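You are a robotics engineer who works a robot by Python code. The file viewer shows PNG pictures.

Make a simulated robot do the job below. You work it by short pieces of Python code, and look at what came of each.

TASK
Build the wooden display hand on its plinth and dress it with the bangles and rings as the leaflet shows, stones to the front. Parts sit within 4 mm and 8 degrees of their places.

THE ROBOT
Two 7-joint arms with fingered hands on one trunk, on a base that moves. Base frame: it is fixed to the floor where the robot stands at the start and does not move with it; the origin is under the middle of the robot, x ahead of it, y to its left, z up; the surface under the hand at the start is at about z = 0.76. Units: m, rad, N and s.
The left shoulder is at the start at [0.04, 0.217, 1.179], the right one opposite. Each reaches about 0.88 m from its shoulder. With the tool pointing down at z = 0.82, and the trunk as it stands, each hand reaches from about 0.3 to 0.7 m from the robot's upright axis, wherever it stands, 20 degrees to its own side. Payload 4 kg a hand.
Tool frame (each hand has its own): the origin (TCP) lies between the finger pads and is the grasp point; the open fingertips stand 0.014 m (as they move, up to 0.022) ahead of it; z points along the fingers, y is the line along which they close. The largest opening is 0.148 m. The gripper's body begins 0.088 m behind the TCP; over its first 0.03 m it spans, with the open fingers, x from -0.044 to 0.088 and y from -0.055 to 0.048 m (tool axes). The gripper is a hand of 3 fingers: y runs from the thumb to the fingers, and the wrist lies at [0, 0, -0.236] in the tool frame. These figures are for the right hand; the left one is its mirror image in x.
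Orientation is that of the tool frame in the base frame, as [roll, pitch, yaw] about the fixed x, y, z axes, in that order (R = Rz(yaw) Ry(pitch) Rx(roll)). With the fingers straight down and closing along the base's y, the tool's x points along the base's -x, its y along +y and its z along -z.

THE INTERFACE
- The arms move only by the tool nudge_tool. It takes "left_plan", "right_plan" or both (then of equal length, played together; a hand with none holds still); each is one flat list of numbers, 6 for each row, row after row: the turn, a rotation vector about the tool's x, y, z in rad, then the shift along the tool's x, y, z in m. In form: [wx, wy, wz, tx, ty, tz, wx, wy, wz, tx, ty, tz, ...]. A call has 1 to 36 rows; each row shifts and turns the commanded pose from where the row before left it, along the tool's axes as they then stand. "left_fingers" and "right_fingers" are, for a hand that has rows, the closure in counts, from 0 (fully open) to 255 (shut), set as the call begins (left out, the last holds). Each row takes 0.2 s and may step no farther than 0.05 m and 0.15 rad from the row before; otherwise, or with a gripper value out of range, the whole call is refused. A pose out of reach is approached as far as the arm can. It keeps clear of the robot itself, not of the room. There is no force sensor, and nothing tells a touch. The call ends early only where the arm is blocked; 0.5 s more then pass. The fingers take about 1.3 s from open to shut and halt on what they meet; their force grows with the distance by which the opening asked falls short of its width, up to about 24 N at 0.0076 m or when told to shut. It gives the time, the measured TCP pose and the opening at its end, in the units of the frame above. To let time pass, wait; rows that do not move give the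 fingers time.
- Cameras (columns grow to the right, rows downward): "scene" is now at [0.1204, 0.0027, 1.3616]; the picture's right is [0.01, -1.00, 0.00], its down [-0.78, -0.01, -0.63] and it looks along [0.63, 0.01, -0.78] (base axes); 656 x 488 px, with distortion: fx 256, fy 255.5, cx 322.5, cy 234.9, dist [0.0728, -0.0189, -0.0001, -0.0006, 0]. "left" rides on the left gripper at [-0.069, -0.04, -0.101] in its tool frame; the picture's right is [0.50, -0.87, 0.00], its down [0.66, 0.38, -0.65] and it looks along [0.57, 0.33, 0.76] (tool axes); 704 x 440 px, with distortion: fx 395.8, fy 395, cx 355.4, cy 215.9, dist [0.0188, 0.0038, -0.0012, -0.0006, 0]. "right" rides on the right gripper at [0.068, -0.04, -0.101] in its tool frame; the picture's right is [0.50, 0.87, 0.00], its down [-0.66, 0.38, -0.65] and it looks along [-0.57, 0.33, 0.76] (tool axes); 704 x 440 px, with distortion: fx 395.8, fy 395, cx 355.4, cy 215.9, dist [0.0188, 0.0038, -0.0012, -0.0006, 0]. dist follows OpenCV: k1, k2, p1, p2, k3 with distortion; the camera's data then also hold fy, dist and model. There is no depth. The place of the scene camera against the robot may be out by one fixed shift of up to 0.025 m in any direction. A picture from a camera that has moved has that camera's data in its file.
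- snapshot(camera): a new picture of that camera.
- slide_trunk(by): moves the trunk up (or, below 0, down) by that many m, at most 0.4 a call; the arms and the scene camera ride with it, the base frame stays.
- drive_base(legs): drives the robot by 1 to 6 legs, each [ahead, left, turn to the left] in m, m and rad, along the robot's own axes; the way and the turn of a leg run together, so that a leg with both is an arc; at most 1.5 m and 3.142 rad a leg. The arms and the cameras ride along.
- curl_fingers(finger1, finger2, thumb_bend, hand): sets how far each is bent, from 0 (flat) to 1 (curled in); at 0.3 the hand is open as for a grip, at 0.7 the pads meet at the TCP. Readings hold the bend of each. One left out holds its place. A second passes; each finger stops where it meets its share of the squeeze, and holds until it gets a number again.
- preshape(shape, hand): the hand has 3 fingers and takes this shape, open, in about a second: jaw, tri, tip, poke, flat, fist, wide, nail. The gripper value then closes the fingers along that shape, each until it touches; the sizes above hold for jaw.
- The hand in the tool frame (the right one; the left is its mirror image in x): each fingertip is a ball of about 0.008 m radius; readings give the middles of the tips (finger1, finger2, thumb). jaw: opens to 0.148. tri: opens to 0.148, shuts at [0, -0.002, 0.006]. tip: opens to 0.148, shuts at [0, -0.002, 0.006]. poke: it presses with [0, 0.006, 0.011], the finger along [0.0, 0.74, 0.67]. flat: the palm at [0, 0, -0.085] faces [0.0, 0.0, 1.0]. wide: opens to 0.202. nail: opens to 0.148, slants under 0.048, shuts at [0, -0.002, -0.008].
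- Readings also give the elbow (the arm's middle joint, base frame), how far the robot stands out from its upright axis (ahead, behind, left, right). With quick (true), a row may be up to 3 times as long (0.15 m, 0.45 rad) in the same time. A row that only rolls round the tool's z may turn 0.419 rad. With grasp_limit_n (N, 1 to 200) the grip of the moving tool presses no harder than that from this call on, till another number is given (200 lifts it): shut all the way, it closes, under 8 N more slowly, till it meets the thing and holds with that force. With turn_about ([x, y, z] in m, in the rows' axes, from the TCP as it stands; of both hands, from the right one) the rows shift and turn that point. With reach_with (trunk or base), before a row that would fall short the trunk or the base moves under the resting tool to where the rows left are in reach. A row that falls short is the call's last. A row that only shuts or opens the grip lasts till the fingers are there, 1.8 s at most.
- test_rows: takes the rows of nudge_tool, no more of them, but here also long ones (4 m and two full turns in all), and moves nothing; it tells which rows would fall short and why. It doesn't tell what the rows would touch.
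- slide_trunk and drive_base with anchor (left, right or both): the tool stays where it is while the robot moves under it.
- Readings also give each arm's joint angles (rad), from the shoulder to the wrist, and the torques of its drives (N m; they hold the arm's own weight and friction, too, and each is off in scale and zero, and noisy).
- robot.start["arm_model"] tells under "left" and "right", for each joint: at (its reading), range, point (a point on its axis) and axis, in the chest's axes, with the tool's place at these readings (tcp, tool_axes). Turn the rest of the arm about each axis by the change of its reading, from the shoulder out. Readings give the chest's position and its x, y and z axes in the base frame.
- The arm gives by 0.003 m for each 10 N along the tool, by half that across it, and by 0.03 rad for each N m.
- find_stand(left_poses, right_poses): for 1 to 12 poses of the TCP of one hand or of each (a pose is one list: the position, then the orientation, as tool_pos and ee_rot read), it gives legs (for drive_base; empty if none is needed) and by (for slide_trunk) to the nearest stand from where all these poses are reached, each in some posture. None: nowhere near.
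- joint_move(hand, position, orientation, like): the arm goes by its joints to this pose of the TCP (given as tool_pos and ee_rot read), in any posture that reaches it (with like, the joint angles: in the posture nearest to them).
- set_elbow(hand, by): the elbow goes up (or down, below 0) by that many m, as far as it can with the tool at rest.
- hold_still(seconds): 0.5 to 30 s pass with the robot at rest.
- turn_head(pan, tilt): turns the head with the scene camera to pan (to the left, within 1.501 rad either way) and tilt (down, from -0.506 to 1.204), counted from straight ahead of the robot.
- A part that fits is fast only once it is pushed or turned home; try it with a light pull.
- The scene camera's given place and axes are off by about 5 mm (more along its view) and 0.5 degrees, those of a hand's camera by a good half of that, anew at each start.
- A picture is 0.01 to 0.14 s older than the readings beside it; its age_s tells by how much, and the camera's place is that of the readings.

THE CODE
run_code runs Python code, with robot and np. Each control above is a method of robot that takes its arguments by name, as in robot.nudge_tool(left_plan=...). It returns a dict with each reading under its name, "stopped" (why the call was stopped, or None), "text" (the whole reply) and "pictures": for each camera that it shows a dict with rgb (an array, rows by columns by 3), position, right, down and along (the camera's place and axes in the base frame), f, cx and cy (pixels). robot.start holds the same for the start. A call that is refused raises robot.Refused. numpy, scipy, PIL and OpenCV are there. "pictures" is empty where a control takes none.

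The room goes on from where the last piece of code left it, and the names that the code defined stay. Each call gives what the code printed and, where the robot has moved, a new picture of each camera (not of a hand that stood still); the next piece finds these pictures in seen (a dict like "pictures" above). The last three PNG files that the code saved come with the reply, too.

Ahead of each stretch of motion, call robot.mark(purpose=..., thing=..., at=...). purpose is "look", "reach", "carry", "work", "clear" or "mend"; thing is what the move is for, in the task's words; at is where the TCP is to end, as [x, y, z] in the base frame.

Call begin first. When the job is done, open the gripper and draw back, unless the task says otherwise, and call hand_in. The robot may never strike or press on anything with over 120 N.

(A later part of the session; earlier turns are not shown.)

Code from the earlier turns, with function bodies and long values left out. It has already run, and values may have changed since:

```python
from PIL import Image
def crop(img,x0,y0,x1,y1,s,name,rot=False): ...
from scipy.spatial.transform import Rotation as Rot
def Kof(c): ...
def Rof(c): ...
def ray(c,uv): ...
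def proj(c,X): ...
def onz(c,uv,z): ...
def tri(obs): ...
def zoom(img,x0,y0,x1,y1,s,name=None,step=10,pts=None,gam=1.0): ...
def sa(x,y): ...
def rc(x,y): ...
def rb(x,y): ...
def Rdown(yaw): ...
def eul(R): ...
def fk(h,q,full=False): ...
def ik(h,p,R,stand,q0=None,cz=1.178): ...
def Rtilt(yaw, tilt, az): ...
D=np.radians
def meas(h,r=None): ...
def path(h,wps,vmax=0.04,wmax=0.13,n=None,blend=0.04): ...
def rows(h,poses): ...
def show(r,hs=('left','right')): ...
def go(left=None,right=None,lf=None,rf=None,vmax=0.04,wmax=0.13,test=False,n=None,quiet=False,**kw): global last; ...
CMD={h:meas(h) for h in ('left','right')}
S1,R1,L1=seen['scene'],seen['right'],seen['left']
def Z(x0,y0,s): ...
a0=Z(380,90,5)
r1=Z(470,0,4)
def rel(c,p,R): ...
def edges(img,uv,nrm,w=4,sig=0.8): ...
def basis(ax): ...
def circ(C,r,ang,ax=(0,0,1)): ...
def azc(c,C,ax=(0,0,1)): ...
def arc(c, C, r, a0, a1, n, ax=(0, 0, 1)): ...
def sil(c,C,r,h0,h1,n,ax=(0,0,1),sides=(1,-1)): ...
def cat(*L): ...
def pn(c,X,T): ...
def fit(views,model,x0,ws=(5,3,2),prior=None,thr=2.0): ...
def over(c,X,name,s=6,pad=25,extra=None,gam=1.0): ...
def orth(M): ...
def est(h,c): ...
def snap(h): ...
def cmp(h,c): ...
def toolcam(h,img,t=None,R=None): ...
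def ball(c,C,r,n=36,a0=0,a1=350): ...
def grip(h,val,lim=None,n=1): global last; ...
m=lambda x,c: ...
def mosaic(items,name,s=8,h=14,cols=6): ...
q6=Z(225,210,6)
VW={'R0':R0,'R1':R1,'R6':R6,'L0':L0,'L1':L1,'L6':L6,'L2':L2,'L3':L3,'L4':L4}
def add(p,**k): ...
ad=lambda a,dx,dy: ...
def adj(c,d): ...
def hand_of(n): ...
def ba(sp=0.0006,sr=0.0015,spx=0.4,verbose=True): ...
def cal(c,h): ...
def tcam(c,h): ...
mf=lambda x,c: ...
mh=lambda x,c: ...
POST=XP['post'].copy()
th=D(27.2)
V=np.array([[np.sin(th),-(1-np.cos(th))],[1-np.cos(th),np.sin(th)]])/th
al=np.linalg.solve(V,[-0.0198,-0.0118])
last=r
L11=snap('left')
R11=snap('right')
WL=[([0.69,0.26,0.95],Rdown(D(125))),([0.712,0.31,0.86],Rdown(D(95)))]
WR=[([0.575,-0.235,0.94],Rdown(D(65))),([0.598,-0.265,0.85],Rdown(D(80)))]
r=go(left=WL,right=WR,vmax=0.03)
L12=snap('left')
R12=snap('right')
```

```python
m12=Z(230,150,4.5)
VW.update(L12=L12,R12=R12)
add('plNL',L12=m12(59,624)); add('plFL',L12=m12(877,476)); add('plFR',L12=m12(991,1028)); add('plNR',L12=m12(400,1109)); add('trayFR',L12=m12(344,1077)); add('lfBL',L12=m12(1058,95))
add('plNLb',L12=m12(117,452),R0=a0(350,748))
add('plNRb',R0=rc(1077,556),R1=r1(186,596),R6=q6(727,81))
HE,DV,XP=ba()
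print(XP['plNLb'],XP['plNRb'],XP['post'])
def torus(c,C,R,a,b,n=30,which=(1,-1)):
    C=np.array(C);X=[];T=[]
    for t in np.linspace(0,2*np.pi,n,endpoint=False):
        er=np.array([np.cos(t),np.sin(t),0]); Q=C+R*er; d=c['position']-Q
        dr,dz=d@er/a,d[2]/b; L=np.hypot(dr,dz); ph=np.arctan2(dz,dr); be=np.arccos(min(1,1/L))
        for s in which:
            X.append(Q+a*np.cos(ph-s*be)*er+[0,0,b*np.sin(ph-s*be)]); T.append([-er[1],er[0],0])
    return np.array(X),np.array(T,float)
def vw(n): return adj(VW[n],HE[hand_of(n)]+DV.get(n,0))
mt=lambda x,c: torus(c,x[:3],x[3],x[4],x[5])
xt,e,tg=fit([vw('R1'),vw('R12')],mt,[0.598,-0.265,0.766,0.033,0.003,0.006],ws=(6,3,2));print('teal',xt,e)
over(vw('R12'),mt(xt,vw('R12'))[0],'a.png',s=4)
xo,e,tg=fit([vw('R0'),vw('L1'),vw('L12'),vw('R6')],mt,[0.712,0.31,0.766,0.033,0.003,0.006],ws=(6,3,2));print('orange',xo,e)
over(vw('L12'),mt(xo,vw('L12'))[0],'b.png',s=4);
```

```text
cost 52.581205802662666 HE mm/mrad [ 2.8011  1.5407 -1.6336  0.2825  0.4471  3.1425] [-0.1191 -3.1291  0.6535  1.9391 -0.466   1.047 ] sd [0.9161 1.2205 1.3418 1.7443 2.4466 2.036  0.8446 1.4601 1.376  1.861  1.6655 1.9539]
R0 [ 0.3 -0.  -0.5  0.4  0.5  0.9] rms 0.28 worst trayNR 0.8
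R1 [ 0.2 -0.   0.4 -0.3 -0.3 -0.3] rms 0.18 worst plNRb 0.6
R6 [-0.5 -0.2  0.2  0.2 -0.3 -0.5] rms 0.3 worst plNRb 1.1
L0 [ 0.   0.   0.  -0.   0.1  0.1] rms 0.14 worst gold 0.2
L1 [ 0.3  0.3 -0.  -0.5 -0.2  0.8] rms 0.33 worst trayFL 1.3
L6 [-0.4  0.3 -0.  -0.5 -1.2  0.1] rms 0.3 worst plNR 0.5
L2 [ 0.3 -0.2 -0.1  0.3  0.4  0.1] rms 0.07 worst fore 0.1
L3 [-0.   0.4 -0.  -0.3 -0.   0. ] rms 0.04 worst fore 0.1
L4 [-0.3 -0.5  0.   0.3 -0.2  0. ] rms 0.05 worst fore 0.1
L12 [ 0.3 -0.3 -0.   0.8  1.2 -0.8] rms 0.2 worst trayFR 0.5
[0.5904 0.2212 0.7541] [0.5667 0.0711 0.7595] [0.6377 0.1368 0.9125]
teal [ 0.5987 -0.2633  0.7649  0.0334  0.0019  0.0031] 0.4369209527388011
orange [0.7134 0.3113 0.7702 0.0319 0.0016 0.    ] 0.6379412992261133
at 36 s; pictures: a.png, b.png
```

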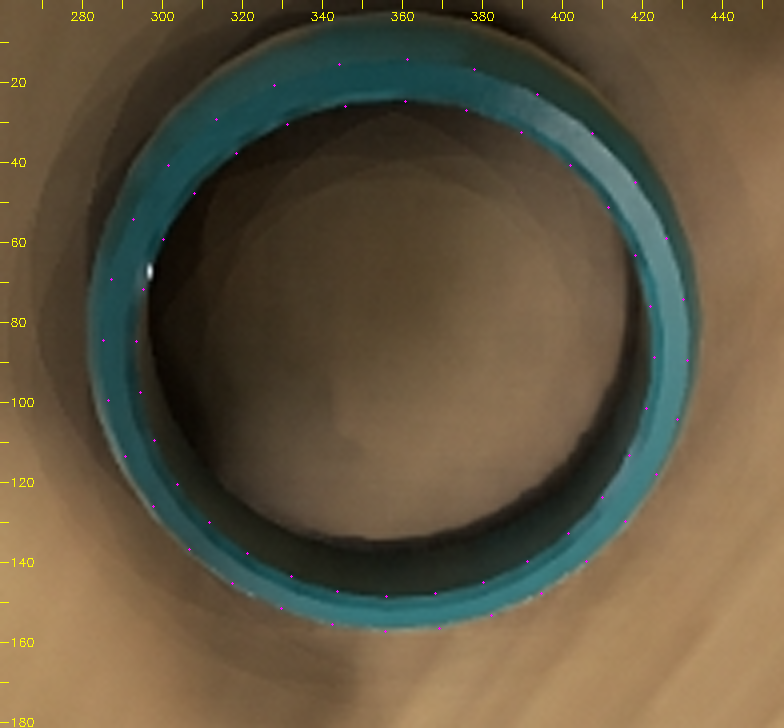

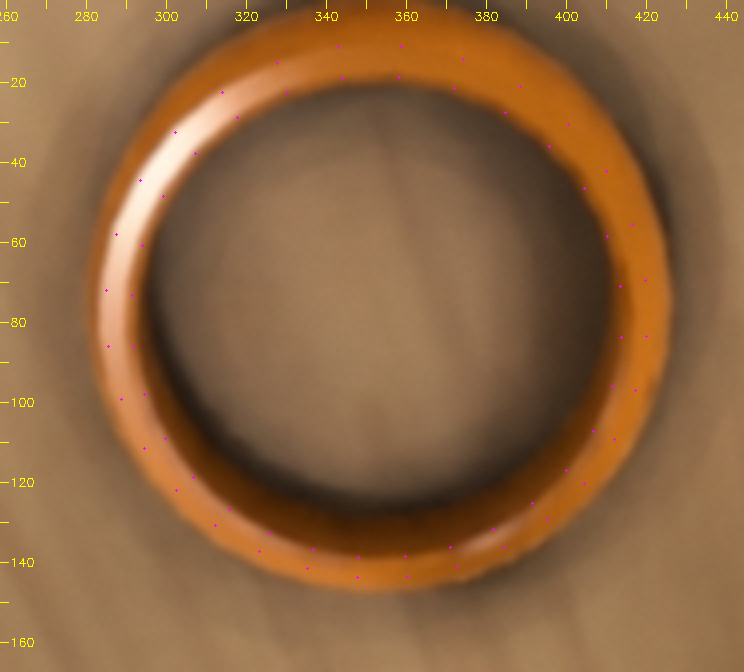

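```python
mb=lambda x,c: cat(arc(c,x[:3],x[3],0,345,24),arc(c,[x[0],x[1],x[2]-x[4]],x[3],130,230,10))
xt,e,tg=fit([vw('R1'),vw('R12')],mb,[0.5987,-0.2633,0.767,0.031,0.011],ws=(3,2));print('teal',xt,e)
xo,e,tg=fit([vw('R0'),vw('L1'),vw('L12')],mb,[0.7134,0.3113,0.770,0.030,0.011],ws=(3,2));print('orange',xo,e)
over(vw('R12'),mb(xt,vw('R12'))[0],'a.png',s=4);over(vw('L12'),mb(xo,vw('L12'))[0],'b.png',s=4)
def rebase(h,c,k=1.0):
    p,R=est(h,c); p0,R0_=CMD[h]
    CMD[h]=(p0+k*(p-p0),Rot.from_rotvec(k*Rot.from_matrix(R@R0_.T).as_rotvec()).as_matrix()@R0_)
rebase('left',L12);rebase('right',R12)
r=go(left=[([xo[0],xo[1],0.81],Rdown(D(95))),([xo[0],xo[1],0.774],Rdown(D(95)))],right=[([xt[0],xt[1],0.81],Rdown(D(80))),([xt[0],xt[1],0.773],Rdown(D(80)))],vmax=0.018)
L13=snap('left');R13=snap('right');cmp('left',L13);cmp('right',R13)
```

```text
teal [ 0.5999 -0.266   0.7711  0.0301  0.0119] 0.20222862542970288
orange [0.7137 0.3111 0.7708 0.0301 0.0111] 0.33101054029975263
left [0.7144 0.3119 0.7766] err mm [0.7 0.8 2.6] deg [-0.06 -0.03  0.03] w 0.0951 q [1.281, 0.476, -1.576, 1.059, -2.197, 1.574, 0.337]
right [ 0.6024 -0.2646  0.7744] err mm [2.5 1.4 1.4] deg [-0.14  0.18  0.08] w 0.0951 q [1.34, 0.778, -1.744, 1.25, -2.035, 1.424, 0.155]
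t 37.9 stopped None chest [0.0911, 0.1488, 1.1829]
left cam-tool [0.7123 0.3112 0.7753] vs cmd mm [-1.4  0.   1.3] deg [-0.15 -0.02  0.03]
right cam-tool [ 0.6002 -0.2646  0.7754] vs cmd mm [0.3 1.4 2.4] deg [0.   0.17 0.02]
at 38 s; pictures: scene, right, left, a.png, b.png
```

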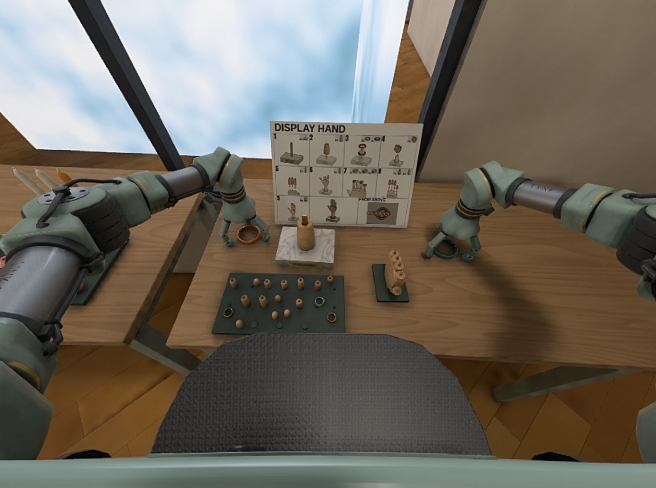

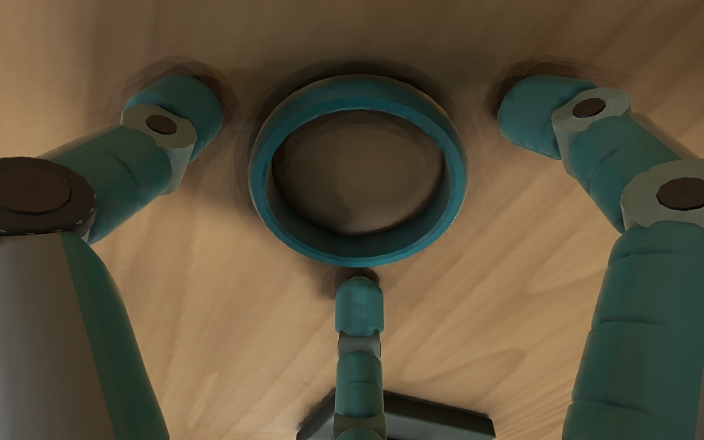

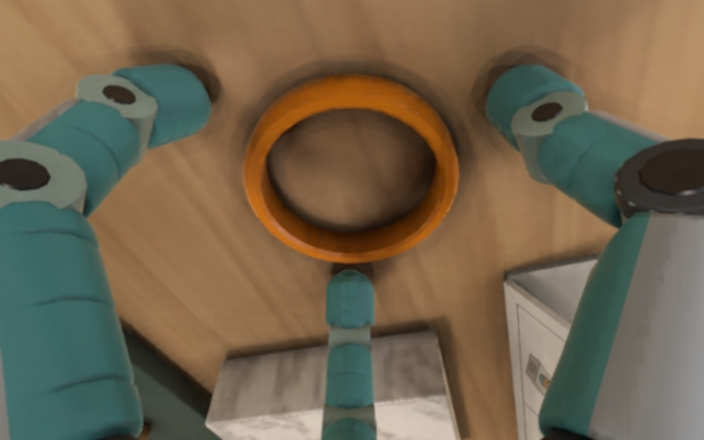

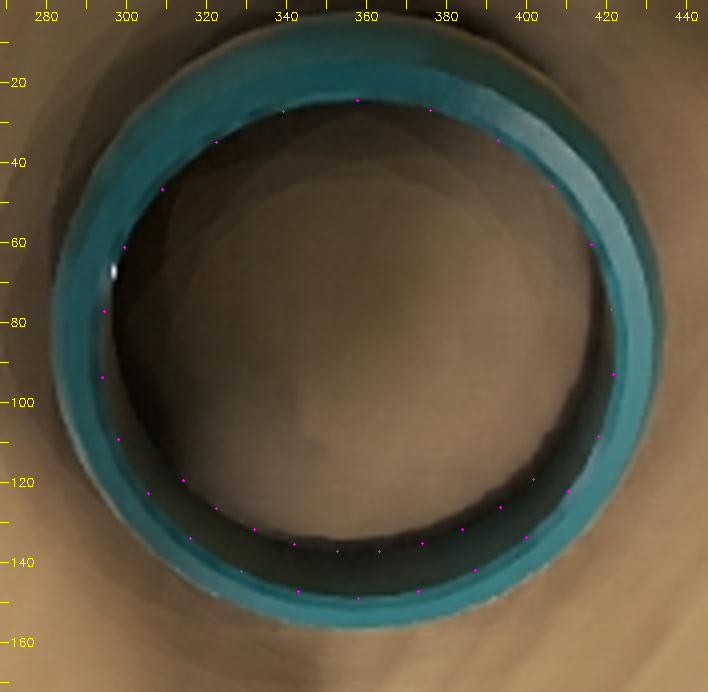

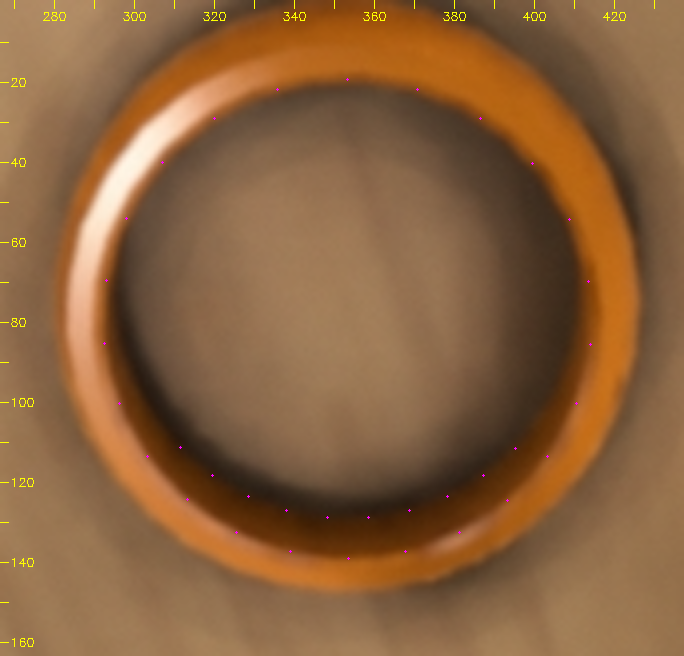

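```python
mi=lambda x,c: arc(c,x[:3],0.0301,0,345,24)
for h,c in (('left',L13),('right',R13)):
    tc=tcam(c,h); y,e,tg=fit([tc],mi,[0,0,0.0045],ws=(6,3,2)); print(h,y,e, last[h+'_fingertips'],last[h+'_joint torques'])
r=robot.nudge_tool(left_plan=[0.]*6,right_plan=[0.]*6,left_fingers=255,right_fingers=255,grasp_limit_n=6); last=r; show(r)
L14=snap('left');R14=snap('right');cmp('left',L14);cmp('right',R14)
for h,c in (('left',L14),('right',R14)):
    tc=tcam(c,h); y,e,tg=fit([tc],mi,[0,0,0.0045],ws=(6,3,2)); print(h,y,e, last[h+'_fingertips'],last[h+'_bend'])
```

```text
left [ 0.002  -0.0006  0.0035] 0.14778332614158485 [[-0.0484, 0.028, 0.0062], [0.0484, 0.0277, 0.0061], [0.0004, -0.0561, 0.005]] [20.13, 2.35, 3.25, 0.41, 0.13, 0.06, -0.14]
right [ 0.0011 -0.0006  0.005 ] 0.09989561104226302 [[0.0481, 0.0275, 0.0061], [-0.0466, 0.0275, 0.0061], [-0.0006, -0.0557, 0.0059]] [13.83, 1.27, 3.85, -1.06, 0.2, -0.06, -0.09]
left [0.7144 0.3118 0.7767] err mm [0.7 0.7 2.7] deg [-0.12  0.02  0.2 ] w 0.0659 q [1.281, 0.476, -1.576, 1.059, -2.197, 1.574, 0.337]
right [ 0.6024 -0.2648  0.7743] err mm [2.5 1.2 1.3] deg [-0.16  0.06  0.08] w 0.0658 q [1.34, 0.782, -1.744, 1.253, -2.037, 1.421, 0.159]
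t 40.0 stopped None chest [0.0911, 0.1487, 1.1828]
left cam-tool [0.7124 0.3111 0.7754] vs cmd mm [-1.3 -0.   1.4] deg [-0.13 -0.04  0.04]
right cam-tool [ 0.6002 -0.2646  0.776 ] vs cmd mm [0.4 1.4 3. ] deg [-0.02 -0.02 -0.07]
left [0.0009 0.     0.0028] 0.41307766137168755 [[-0.0361, 0.0198, 0.0063], [0.037, 0.0213, 0.0065], [-0.0007, -0.0404, 0.0062]] [0.52, 0.51, 0.53]
right [0.001  0.001  0.0037] 0.40093240148627207 [[0.0395, 0.0215, 0.0047], [-0.0456, 0.0265, 0.005], [0.0002, -0.0324, 0.0058]] [0.5, 0.46, 0.57]
at 40 s; pictures: scene, right, left
```

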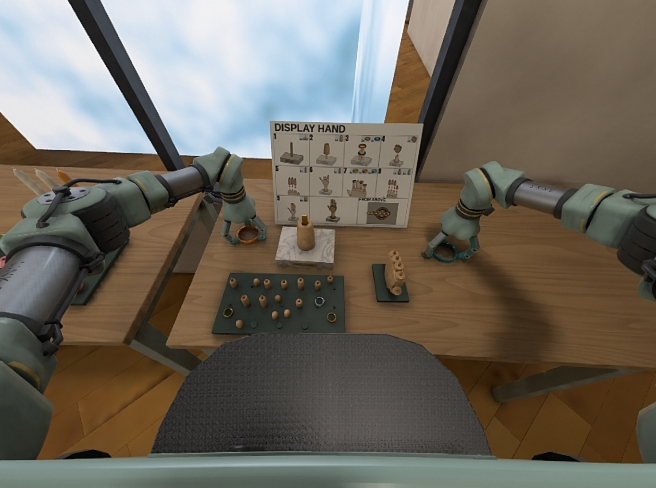

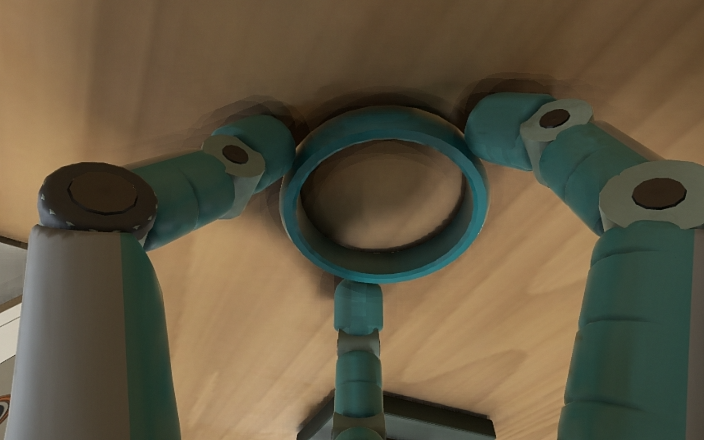

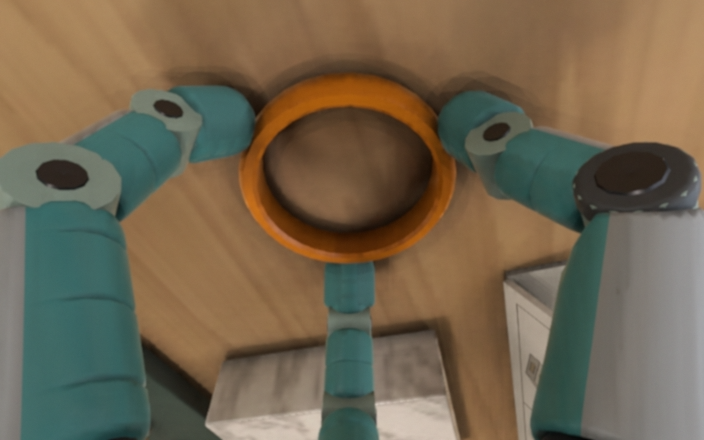

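```python
robot.mark(purpose='carry',thing='teal bangle onto the forearm',at=[0.638,0.137,0.812])
pl=CMD['left'][0];pr=CMD['right'][0]
r=go(left=[(pl+[0,0,0.04],Rdown(D(95)))],right=[(pr+[0,0,0.04],Rdown(D(80)))],vmax=0.01)
L15=snap('left');R15=snap('right');cmp('left',L15);cmp('right',R15)
def axis(a,b): v=np.array([a,b,1.]); return v/np.linalg.norm(v)
mi2=lambda x,c: arc(c,x[:3],0.0301,0,345,24,axis(x[3],x[4]))
def circum(T):
    T=np.array(T)[:,:2]; A=2*(T[1:]-T[0]); b=(T[1:]**2).sum(1)-(T[0]**2).sum(); c=np.linalg.solve(A,b); return c,np.linalg.norm(T[0]-c)
BG={}
for h,c in (('left',L15),('right',R15)):
    cc,rr=circum(last[h+'_fingertips'])
    tc=tcam(c,h); y,e,tg=fit([tc],mi2,[cc[0],cc[1],0.0035,0,0],ws=(8,4,2)); print(h,y,e,cc,rr,last[h+'_fingertips']); BG[h]=y
    over(tc,mi2(y,tc)[0],h[0]+'.png',s=4,pad=60)
```

```text
left [0.7117 0.3114 0.8162] err mm [-2.   0.3  2.2] deg [-0.12  0.02  0.2 ] w 0.0659 q [1.353, 0.511, -1.587, 1.145, -2.192, 1.646, 0.351]
right [ 0.6011 -0.2649  0.8106] err mm [ 1.2  1.1 -2.4] deg [-0.28  0.08  0.08] w 0.0584 q [1.415, 0.813, -1.752, 1.325, -2.044, 1.492, 0.162]
t 41.8 stopped None chest [0.0924, 0.1482, 1.1826]
left cam-tool [0.711  0.3123 0.8149] vs cmd mm [-2.8  1.2  0.9] deg [-0.07 -0.04  0.1 ]
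right cam-tool [ 0.5994 -0.2652  0.8126] vs cmd mm [-0.5  0.8 -0.4] deg [-0.15  0.1   0.06]
left [ 0.0008 -0.0004  0.0025 -0.006   0.0139] 0.1668298491079046 [0.0009 0.001 ] 0.0414492267594951 [[-0.0361, 0.0198, 0.0063], [0.037, 0.0213, 0.0065], [-0.0007, -0.0404, 0.0062]]
right [-0.0051  0.0161  0.0048  0.0008 -0.0281] 0.18341731203902933 [-0.0041  0.0143] 0.04092599085356639 [[0.0365, 0.0197, 0.0066], [-0.0434, 0.0256, 0.0059], [0.0003, -0.0264, 0.0047]]
at 42 s; pictures: scene, right, left, l.png, r.png
```

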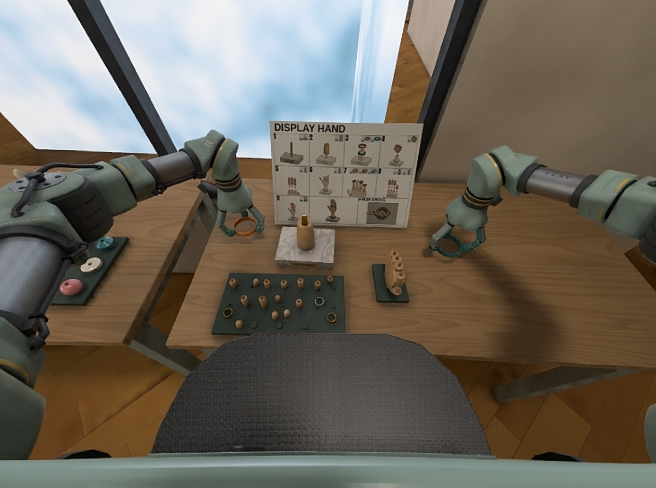

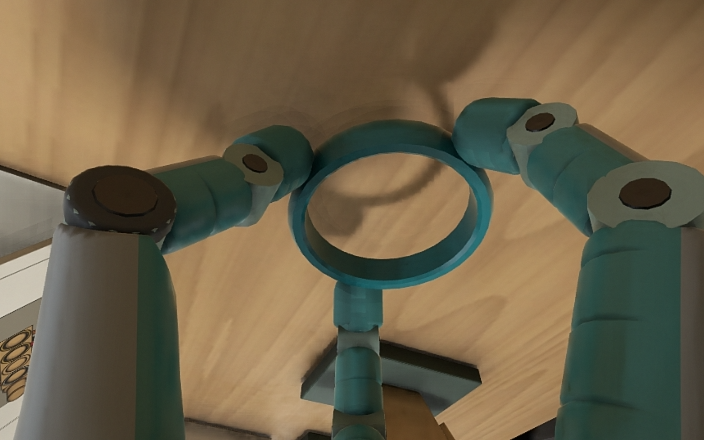

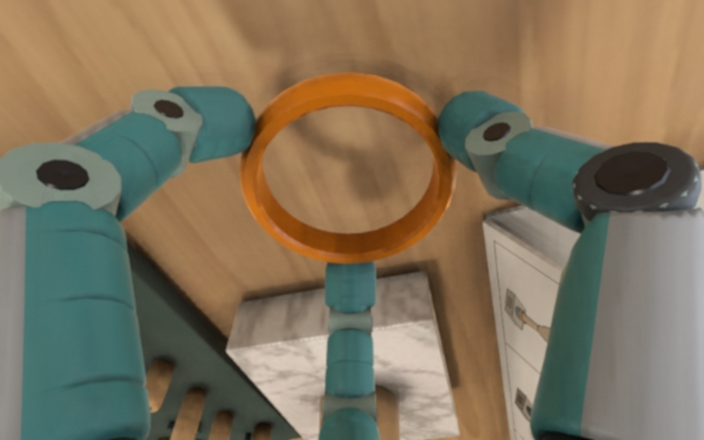

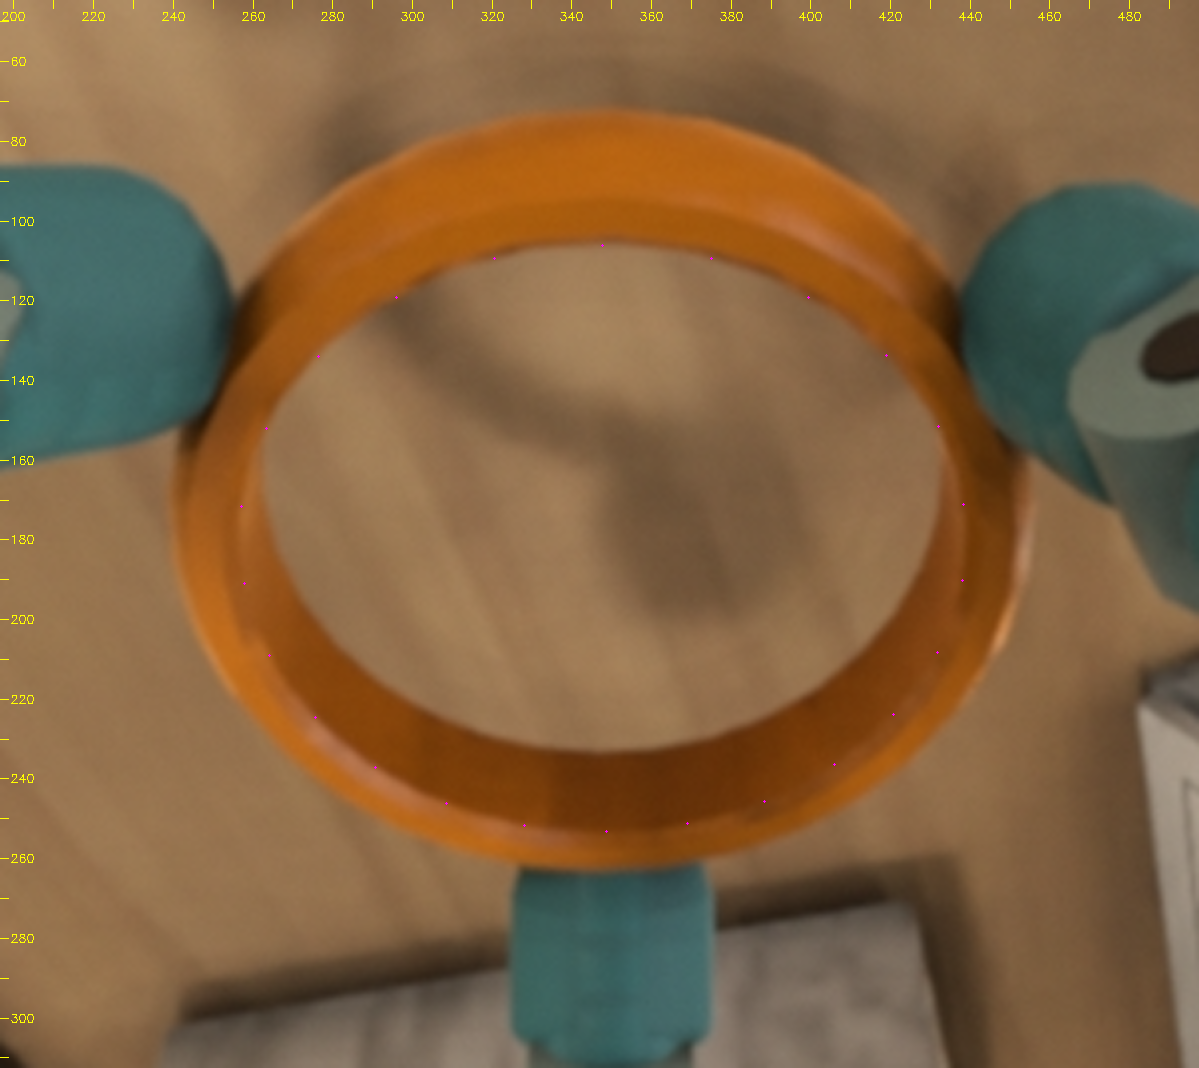

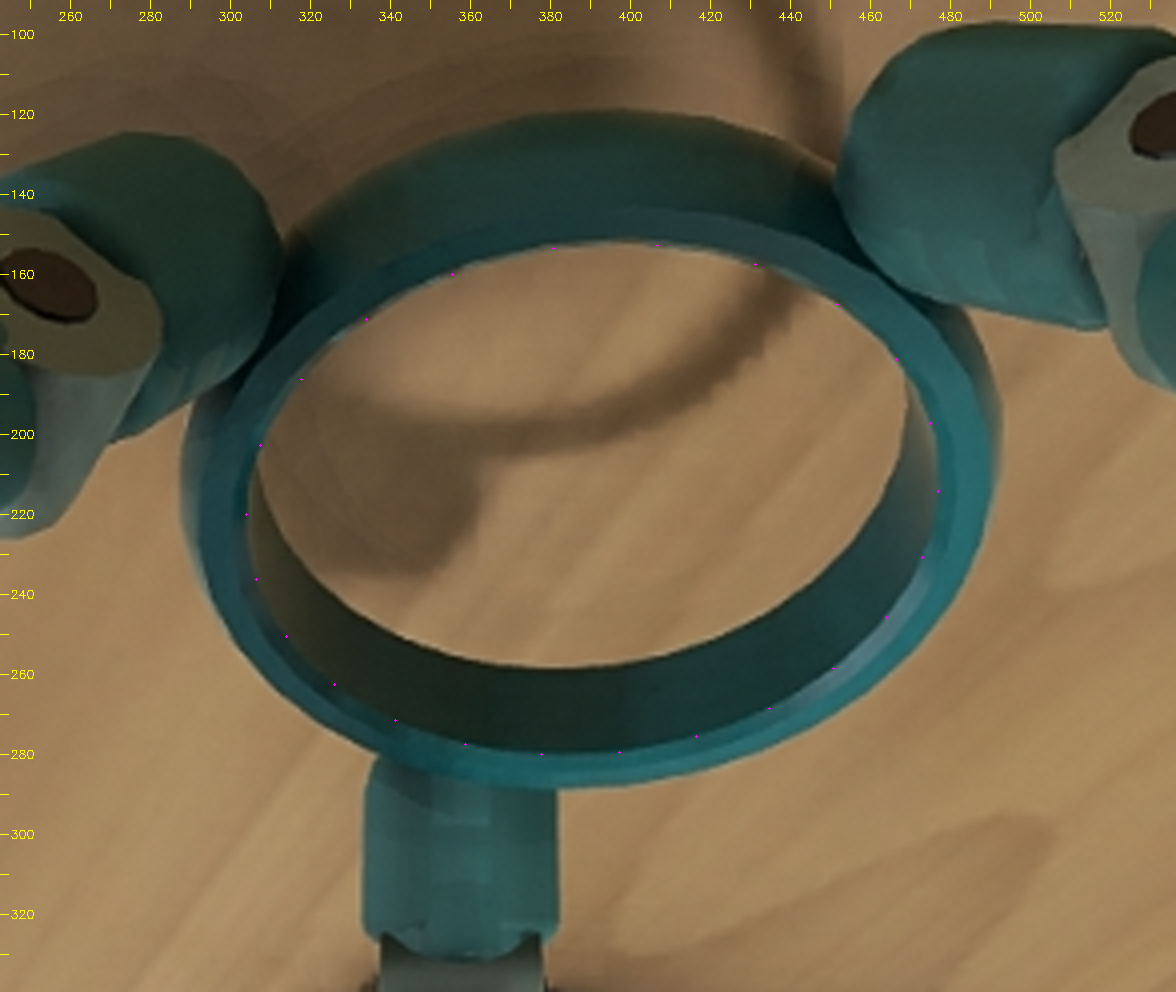

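```python
r=robot.hold_still(seconds=1.0); last=r
R16=snap('right'); tc=tcam(R16,'right'); y,e,tg=fit([tc],mi2,BG['right'],ws=(6,3,2)); print(y,e,r['right_fingertips'],r['right_width'],r['right_bend'])
```

```text
[-0.0053  0.0163  0.0052  0.0046 -0.0293] 0.15075595318924506 [[0.0362, 0.021, 0.0063], [-0.0434, 0.0256, 0.0059], [0.0003, -0.0264, 0.0047]] 0.0584 [0.52, 0.47, 0.6]
at 43 s; pictures: scene
```

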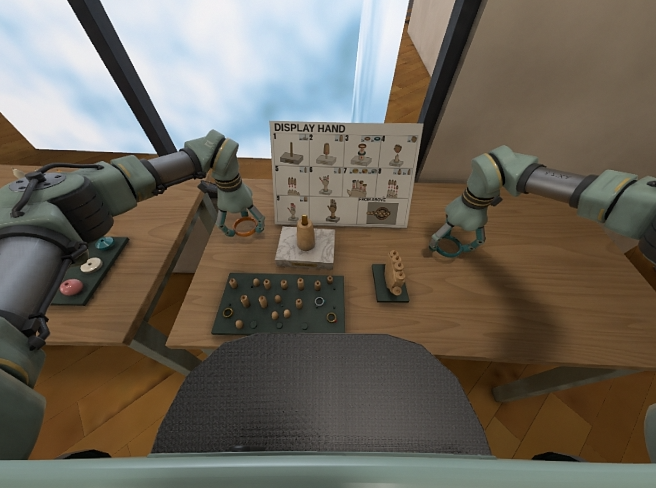

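```python
Rr=Rdown(D(80)); rebase('right',R16,0.7)
off=Rr@np.array([y[0],y[1],0])
tgt=np.array([POST[0],POST[1],0.945])-off
W=[([0.61,-0.20,0.93],Rr,0.06),(tgt+[0,-0.06,0.008],Rr),(tgt,Rr)]
go(right=W,test=True,vmax=0.035)
r=go(right=W,vmax=0.035)
R17=snap('right');cmp('right',R17); tc=tcam(R17,'right'); y,e,tg=fit([tc],mi2,y,ws=(8,4,2)); print(y,e,r['right_fingertips'])
p,R=est('right',R17); print('bangle',p+R@y[:3],POST)
c=cal(R17,'right'); over(c,np.vstack([arc(c,[POST[0],POST[1],0.884],0.0185,0,350,36)[0],[POST]]),'a.png',pad=70,s=5);
```

```text
16 every row is in reach
right fingertips at the last pose, as now bent (base frame): [[0.628, 0.097, 0.937], [0.638, 0.177, 0.937], [0.681, 0.125, 0.938]]
right [0.6562 0.129  0.9437] err mm [ 3.3  0.4 -1.3] deg [-0.32  0.15 -0.04] w 0.0557 q [1.628, 0.009, -1.689, 1.096, -2.035, 1.803, 0.585]
t 47.5 stopped None chest [0.0919, 0.1503, 1.1838]
right cam-tool [0.6539 0.1291 0.9445] vs cmd mm [ 1.   0.5 -0.5] deg [-0.27  0.11 -0.06]
[-0.0054  0.0163  0.0049 -0.0058  0.0033] 0.15731792459673158 [[0.0362, 0.021, 0.0063], [-0.0442, 0.0251, 0.0049], [0.0001, -0.0259, 0.0061]]
bangle [0.6388 0.1372 0.9396] [0.6377 0.1367 0.9123]
at 48 s; pictures: scene, right, a.png
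```

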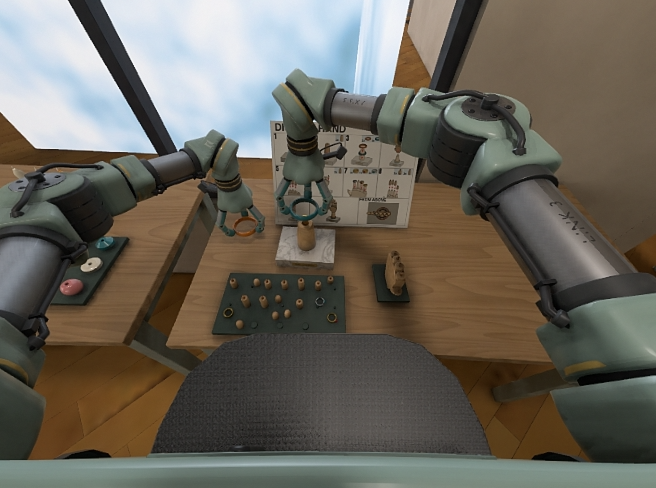

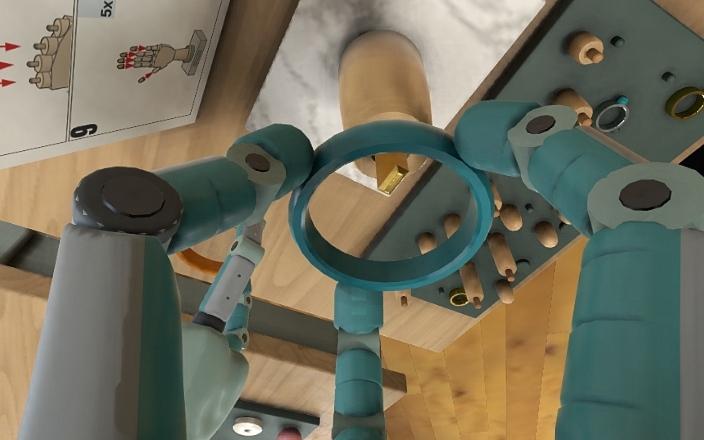

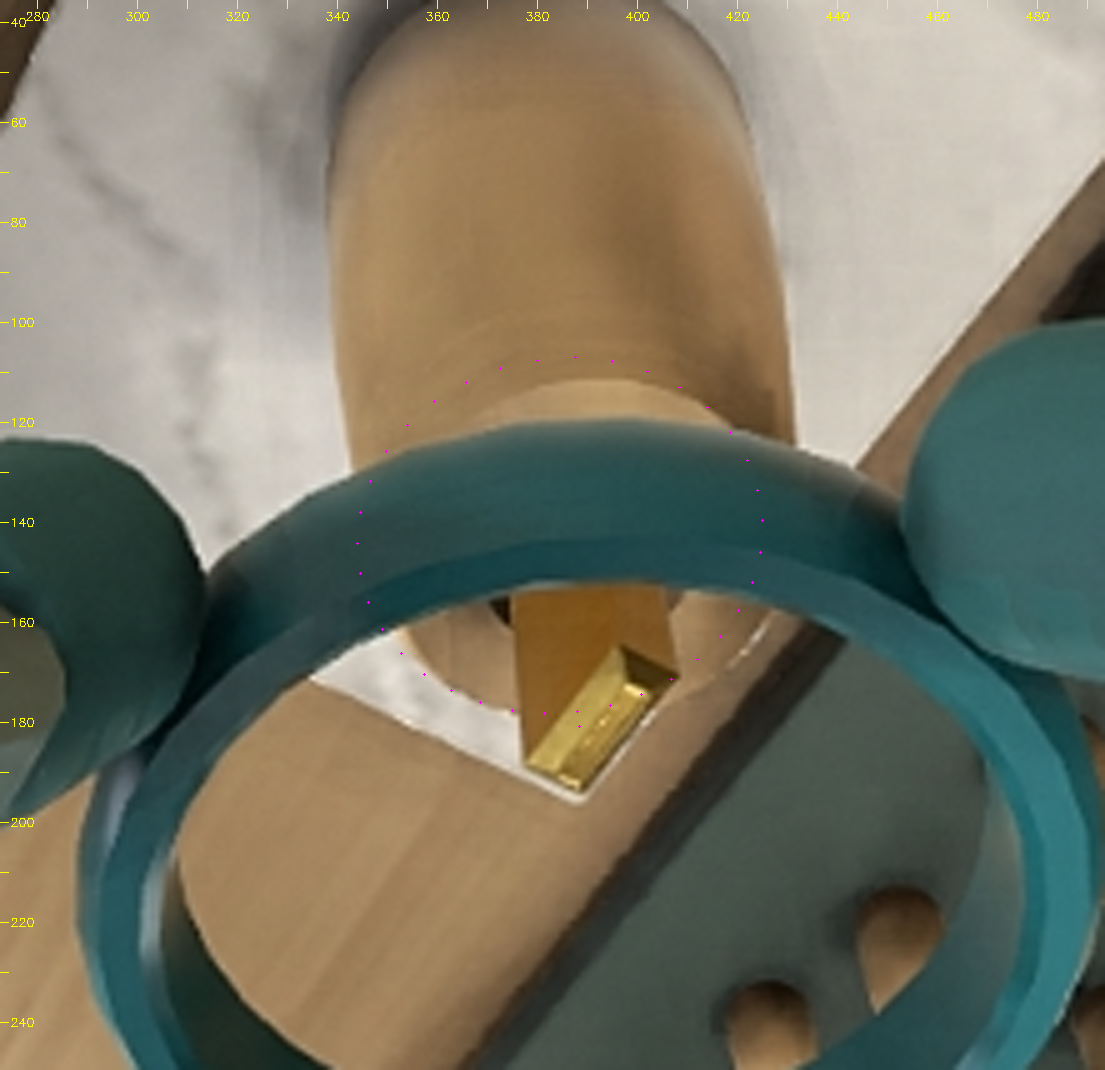

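```python
p0_=CMD['right'][0]+[-0.0025,-0.001,0]
r=go(right=[(p0_+[0,0,-0.02],Rr),([p0_[0],p0_[1],0.831],Rr)],vmax=0.02)
R18=snap('right');cmp('right',R18); tc=tcam(R18,'right'); y,e,tg=fit([tc],lambda x,c:arc(c,x[:3],0.0301,-90,90,16),y[:3],ws=(4,2)); print(y,e,r['right_fingertips'])
L18=snap('left')
```

```text
right [0.653  0.1273 0.8298] err mm [ 2.6 -0.3 -1.2] deg [-0.32  0.15 -0.04] w 0.0578 q [1.431, -0.014, -1.735, 1.025, -2.1, 1.627, 0.635]
t 49.7 stopped None chest [0.0918, 0.1504, 1.1838]
right cam-tool [0.6519 0.1277 0.831 ] vs cmd mm [ 1.5  0.1 -0. ] deg [-0.29  0.12 -0.04]
[-0.0052  0.0167  0.005 ] 0.2974093014040396 [[0.0362, 0.021, 0.0063], [-0.0442, 0.0251, 0.0049], [0.0003, -0.0266, 0.0042]]
at 50 s; pictures: scene, right
```

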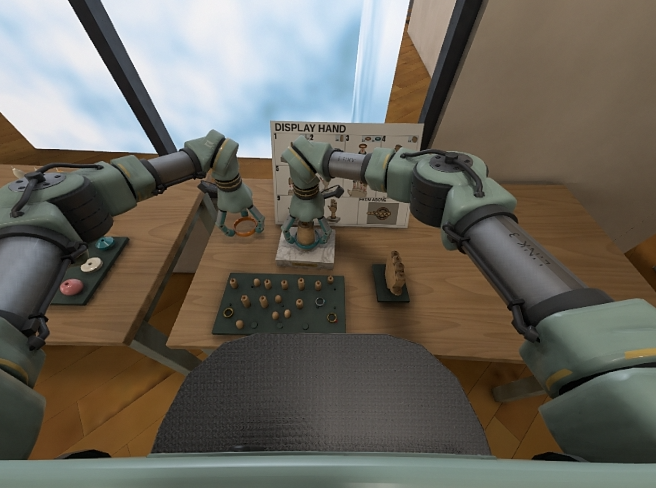

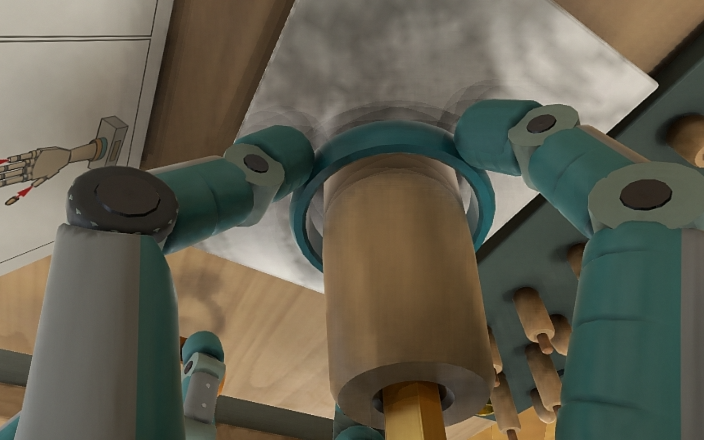

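```python
robot.mark(purpose='clear',thing='teal bangle',at=[0.651,0.128,0.95])
r=grip('right',75)
R19=snap('right')
rebase('left',L18,0.7); rebase('right',R19,0.7)
pr=CMD['right'][0]; pl=CMD['left'][0]
Rl=Rdown(D(80))
tl=np.array([POST[0],POST[1],0.945])-Rl@np.array([BG['left'][0],BG['left'][1],0])
WR=[([pr[0],pr[1],0.955],Rr,0.015),([0.60,0.03,0.965],Rdown(D(110))),([0.507,-0.077,0.935],Rdown(D(174)))]
WL=[([pl[0],pl[1]+0.01,0.95],Rdown(D(90)),0.03),([0.70,0.30,0.955],Rdown(D(55))),(tl,Rl)]
WL=[([pl[0],pl[1]+0.01,0.95],Rdown(D(92)),0.03),(tl+[0.03,0.09,0.005],Rdown(D(85)))]
go(right=WR,left=WL,test=True,vmax=0.035)
robot.mark(purpose='carry',thing='orange bangle onto the forearm',at=[0.638,0.137,0.83])
r=go(right=WR,left=WL,vmax=0.035)
R20=snap('right');L20=snap('left');cmp('right',R20);cmp('left',L20)
Image.fromarray(R19['rgb']).save('a.png')
```

```text
right [0.6527 0.1274 0.8294] err mm [ 2.3 -0.2 -1.6] deg [-0.32  0.15 -0.04] w 0.1068 q [1.429, -0.012, -1.735, 1.026, -2.101, 1.627, 0.637]
t 51.5 stopped None chest [0.0918, 0.1504, 1.1838]
[[0.0528, 0.0307, 0.0054], [-0.0539, 0.03, 0.007], [0.0004, -0.0603, 0.0059]] [0.42, 0.42, 0.41]
19 every row is in reach
left fingertips at the last pose, as now bent (base frame): [[0.652, 0.263, 0.947], [0.645, 0.191, 0.946], [0.709, 0.222, 0.946]]
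right fingertips at the last pose, as now bent (base frame): [[0.557, -0.112, 0.926], [0.452, -0.101, 0.926], [0.515, -0.017, 0.927]]
left [0.6678 0.2257 0.9506] err mm [ 0.3 -1.8  0.6] deg [0.3  0.18 0.46] w 0.0666 q [1.599, 0.447, -1.592, 1.405, -2.161, 1.909, 0.37]
right [ 0.5084 -0.077   0.9333] err mm [ 1.4  0.  -1.7] deg [ 0.07 -0.18 -0.07] w 0.1066 q [1.787, 0.702, -1.906, 2.021, -1.976, 1.576, -0.754]
t 56.3 stopped None chest [0.0912, 0.1489, 1.182]
right cam-tool [ 0.5064 -0.0774  0.9338] vs cmd mm [-0.6 -0.4 -1.2] deg [ 0.13 -0.1  -0.1 ]
left cam-tool [0.6682 0.2254 0.9496] vs cmd mm [ 0.7 -2.1 -0.4] deg [0.28 0.29 0.39]
at 56 s; pictures: scene, right, left, a.png
```

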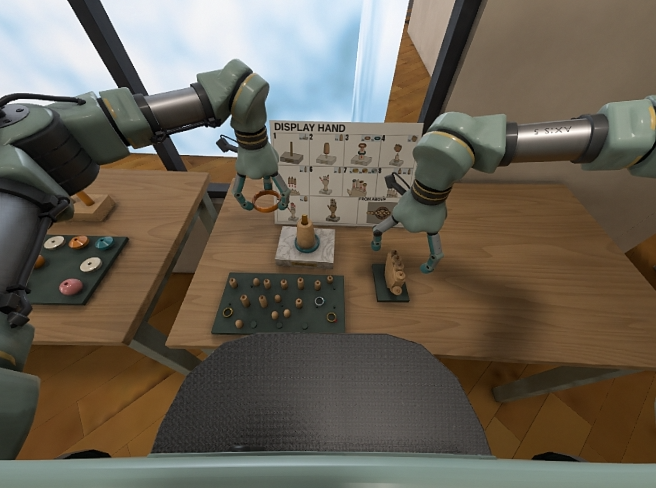

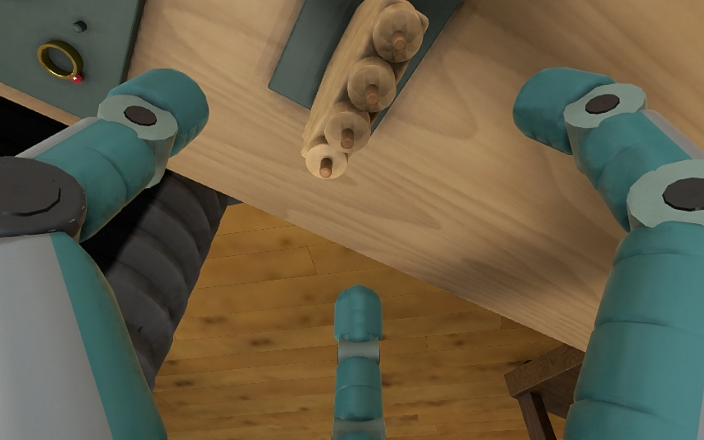

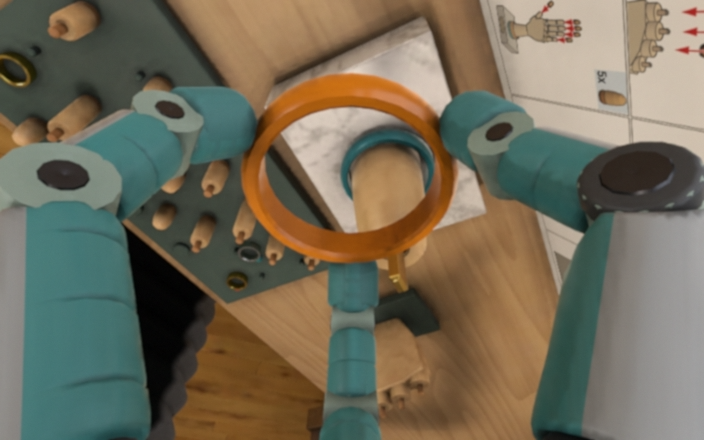

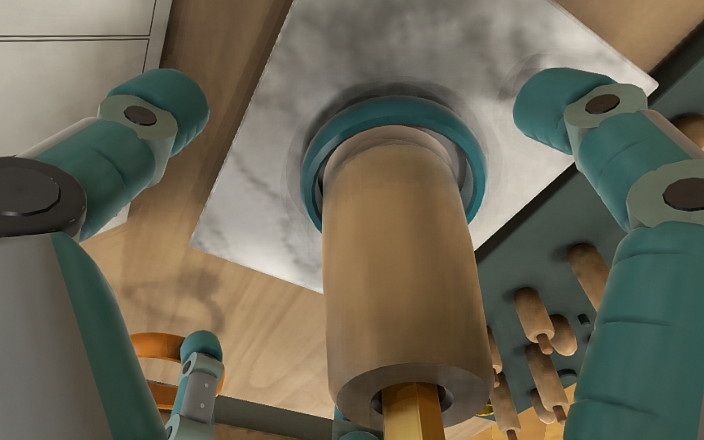

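```python
zoom(R20['rgb'],270,0,470,190,6,'a.png')
zoom(L20['rgb'],330,110,500,310,6,'b.png')
zoom(R17['rgb'],380,0,704,330,3.5,'c.png');
```

```text
at 56 s; pictures: a.png, b.png, c.png
```

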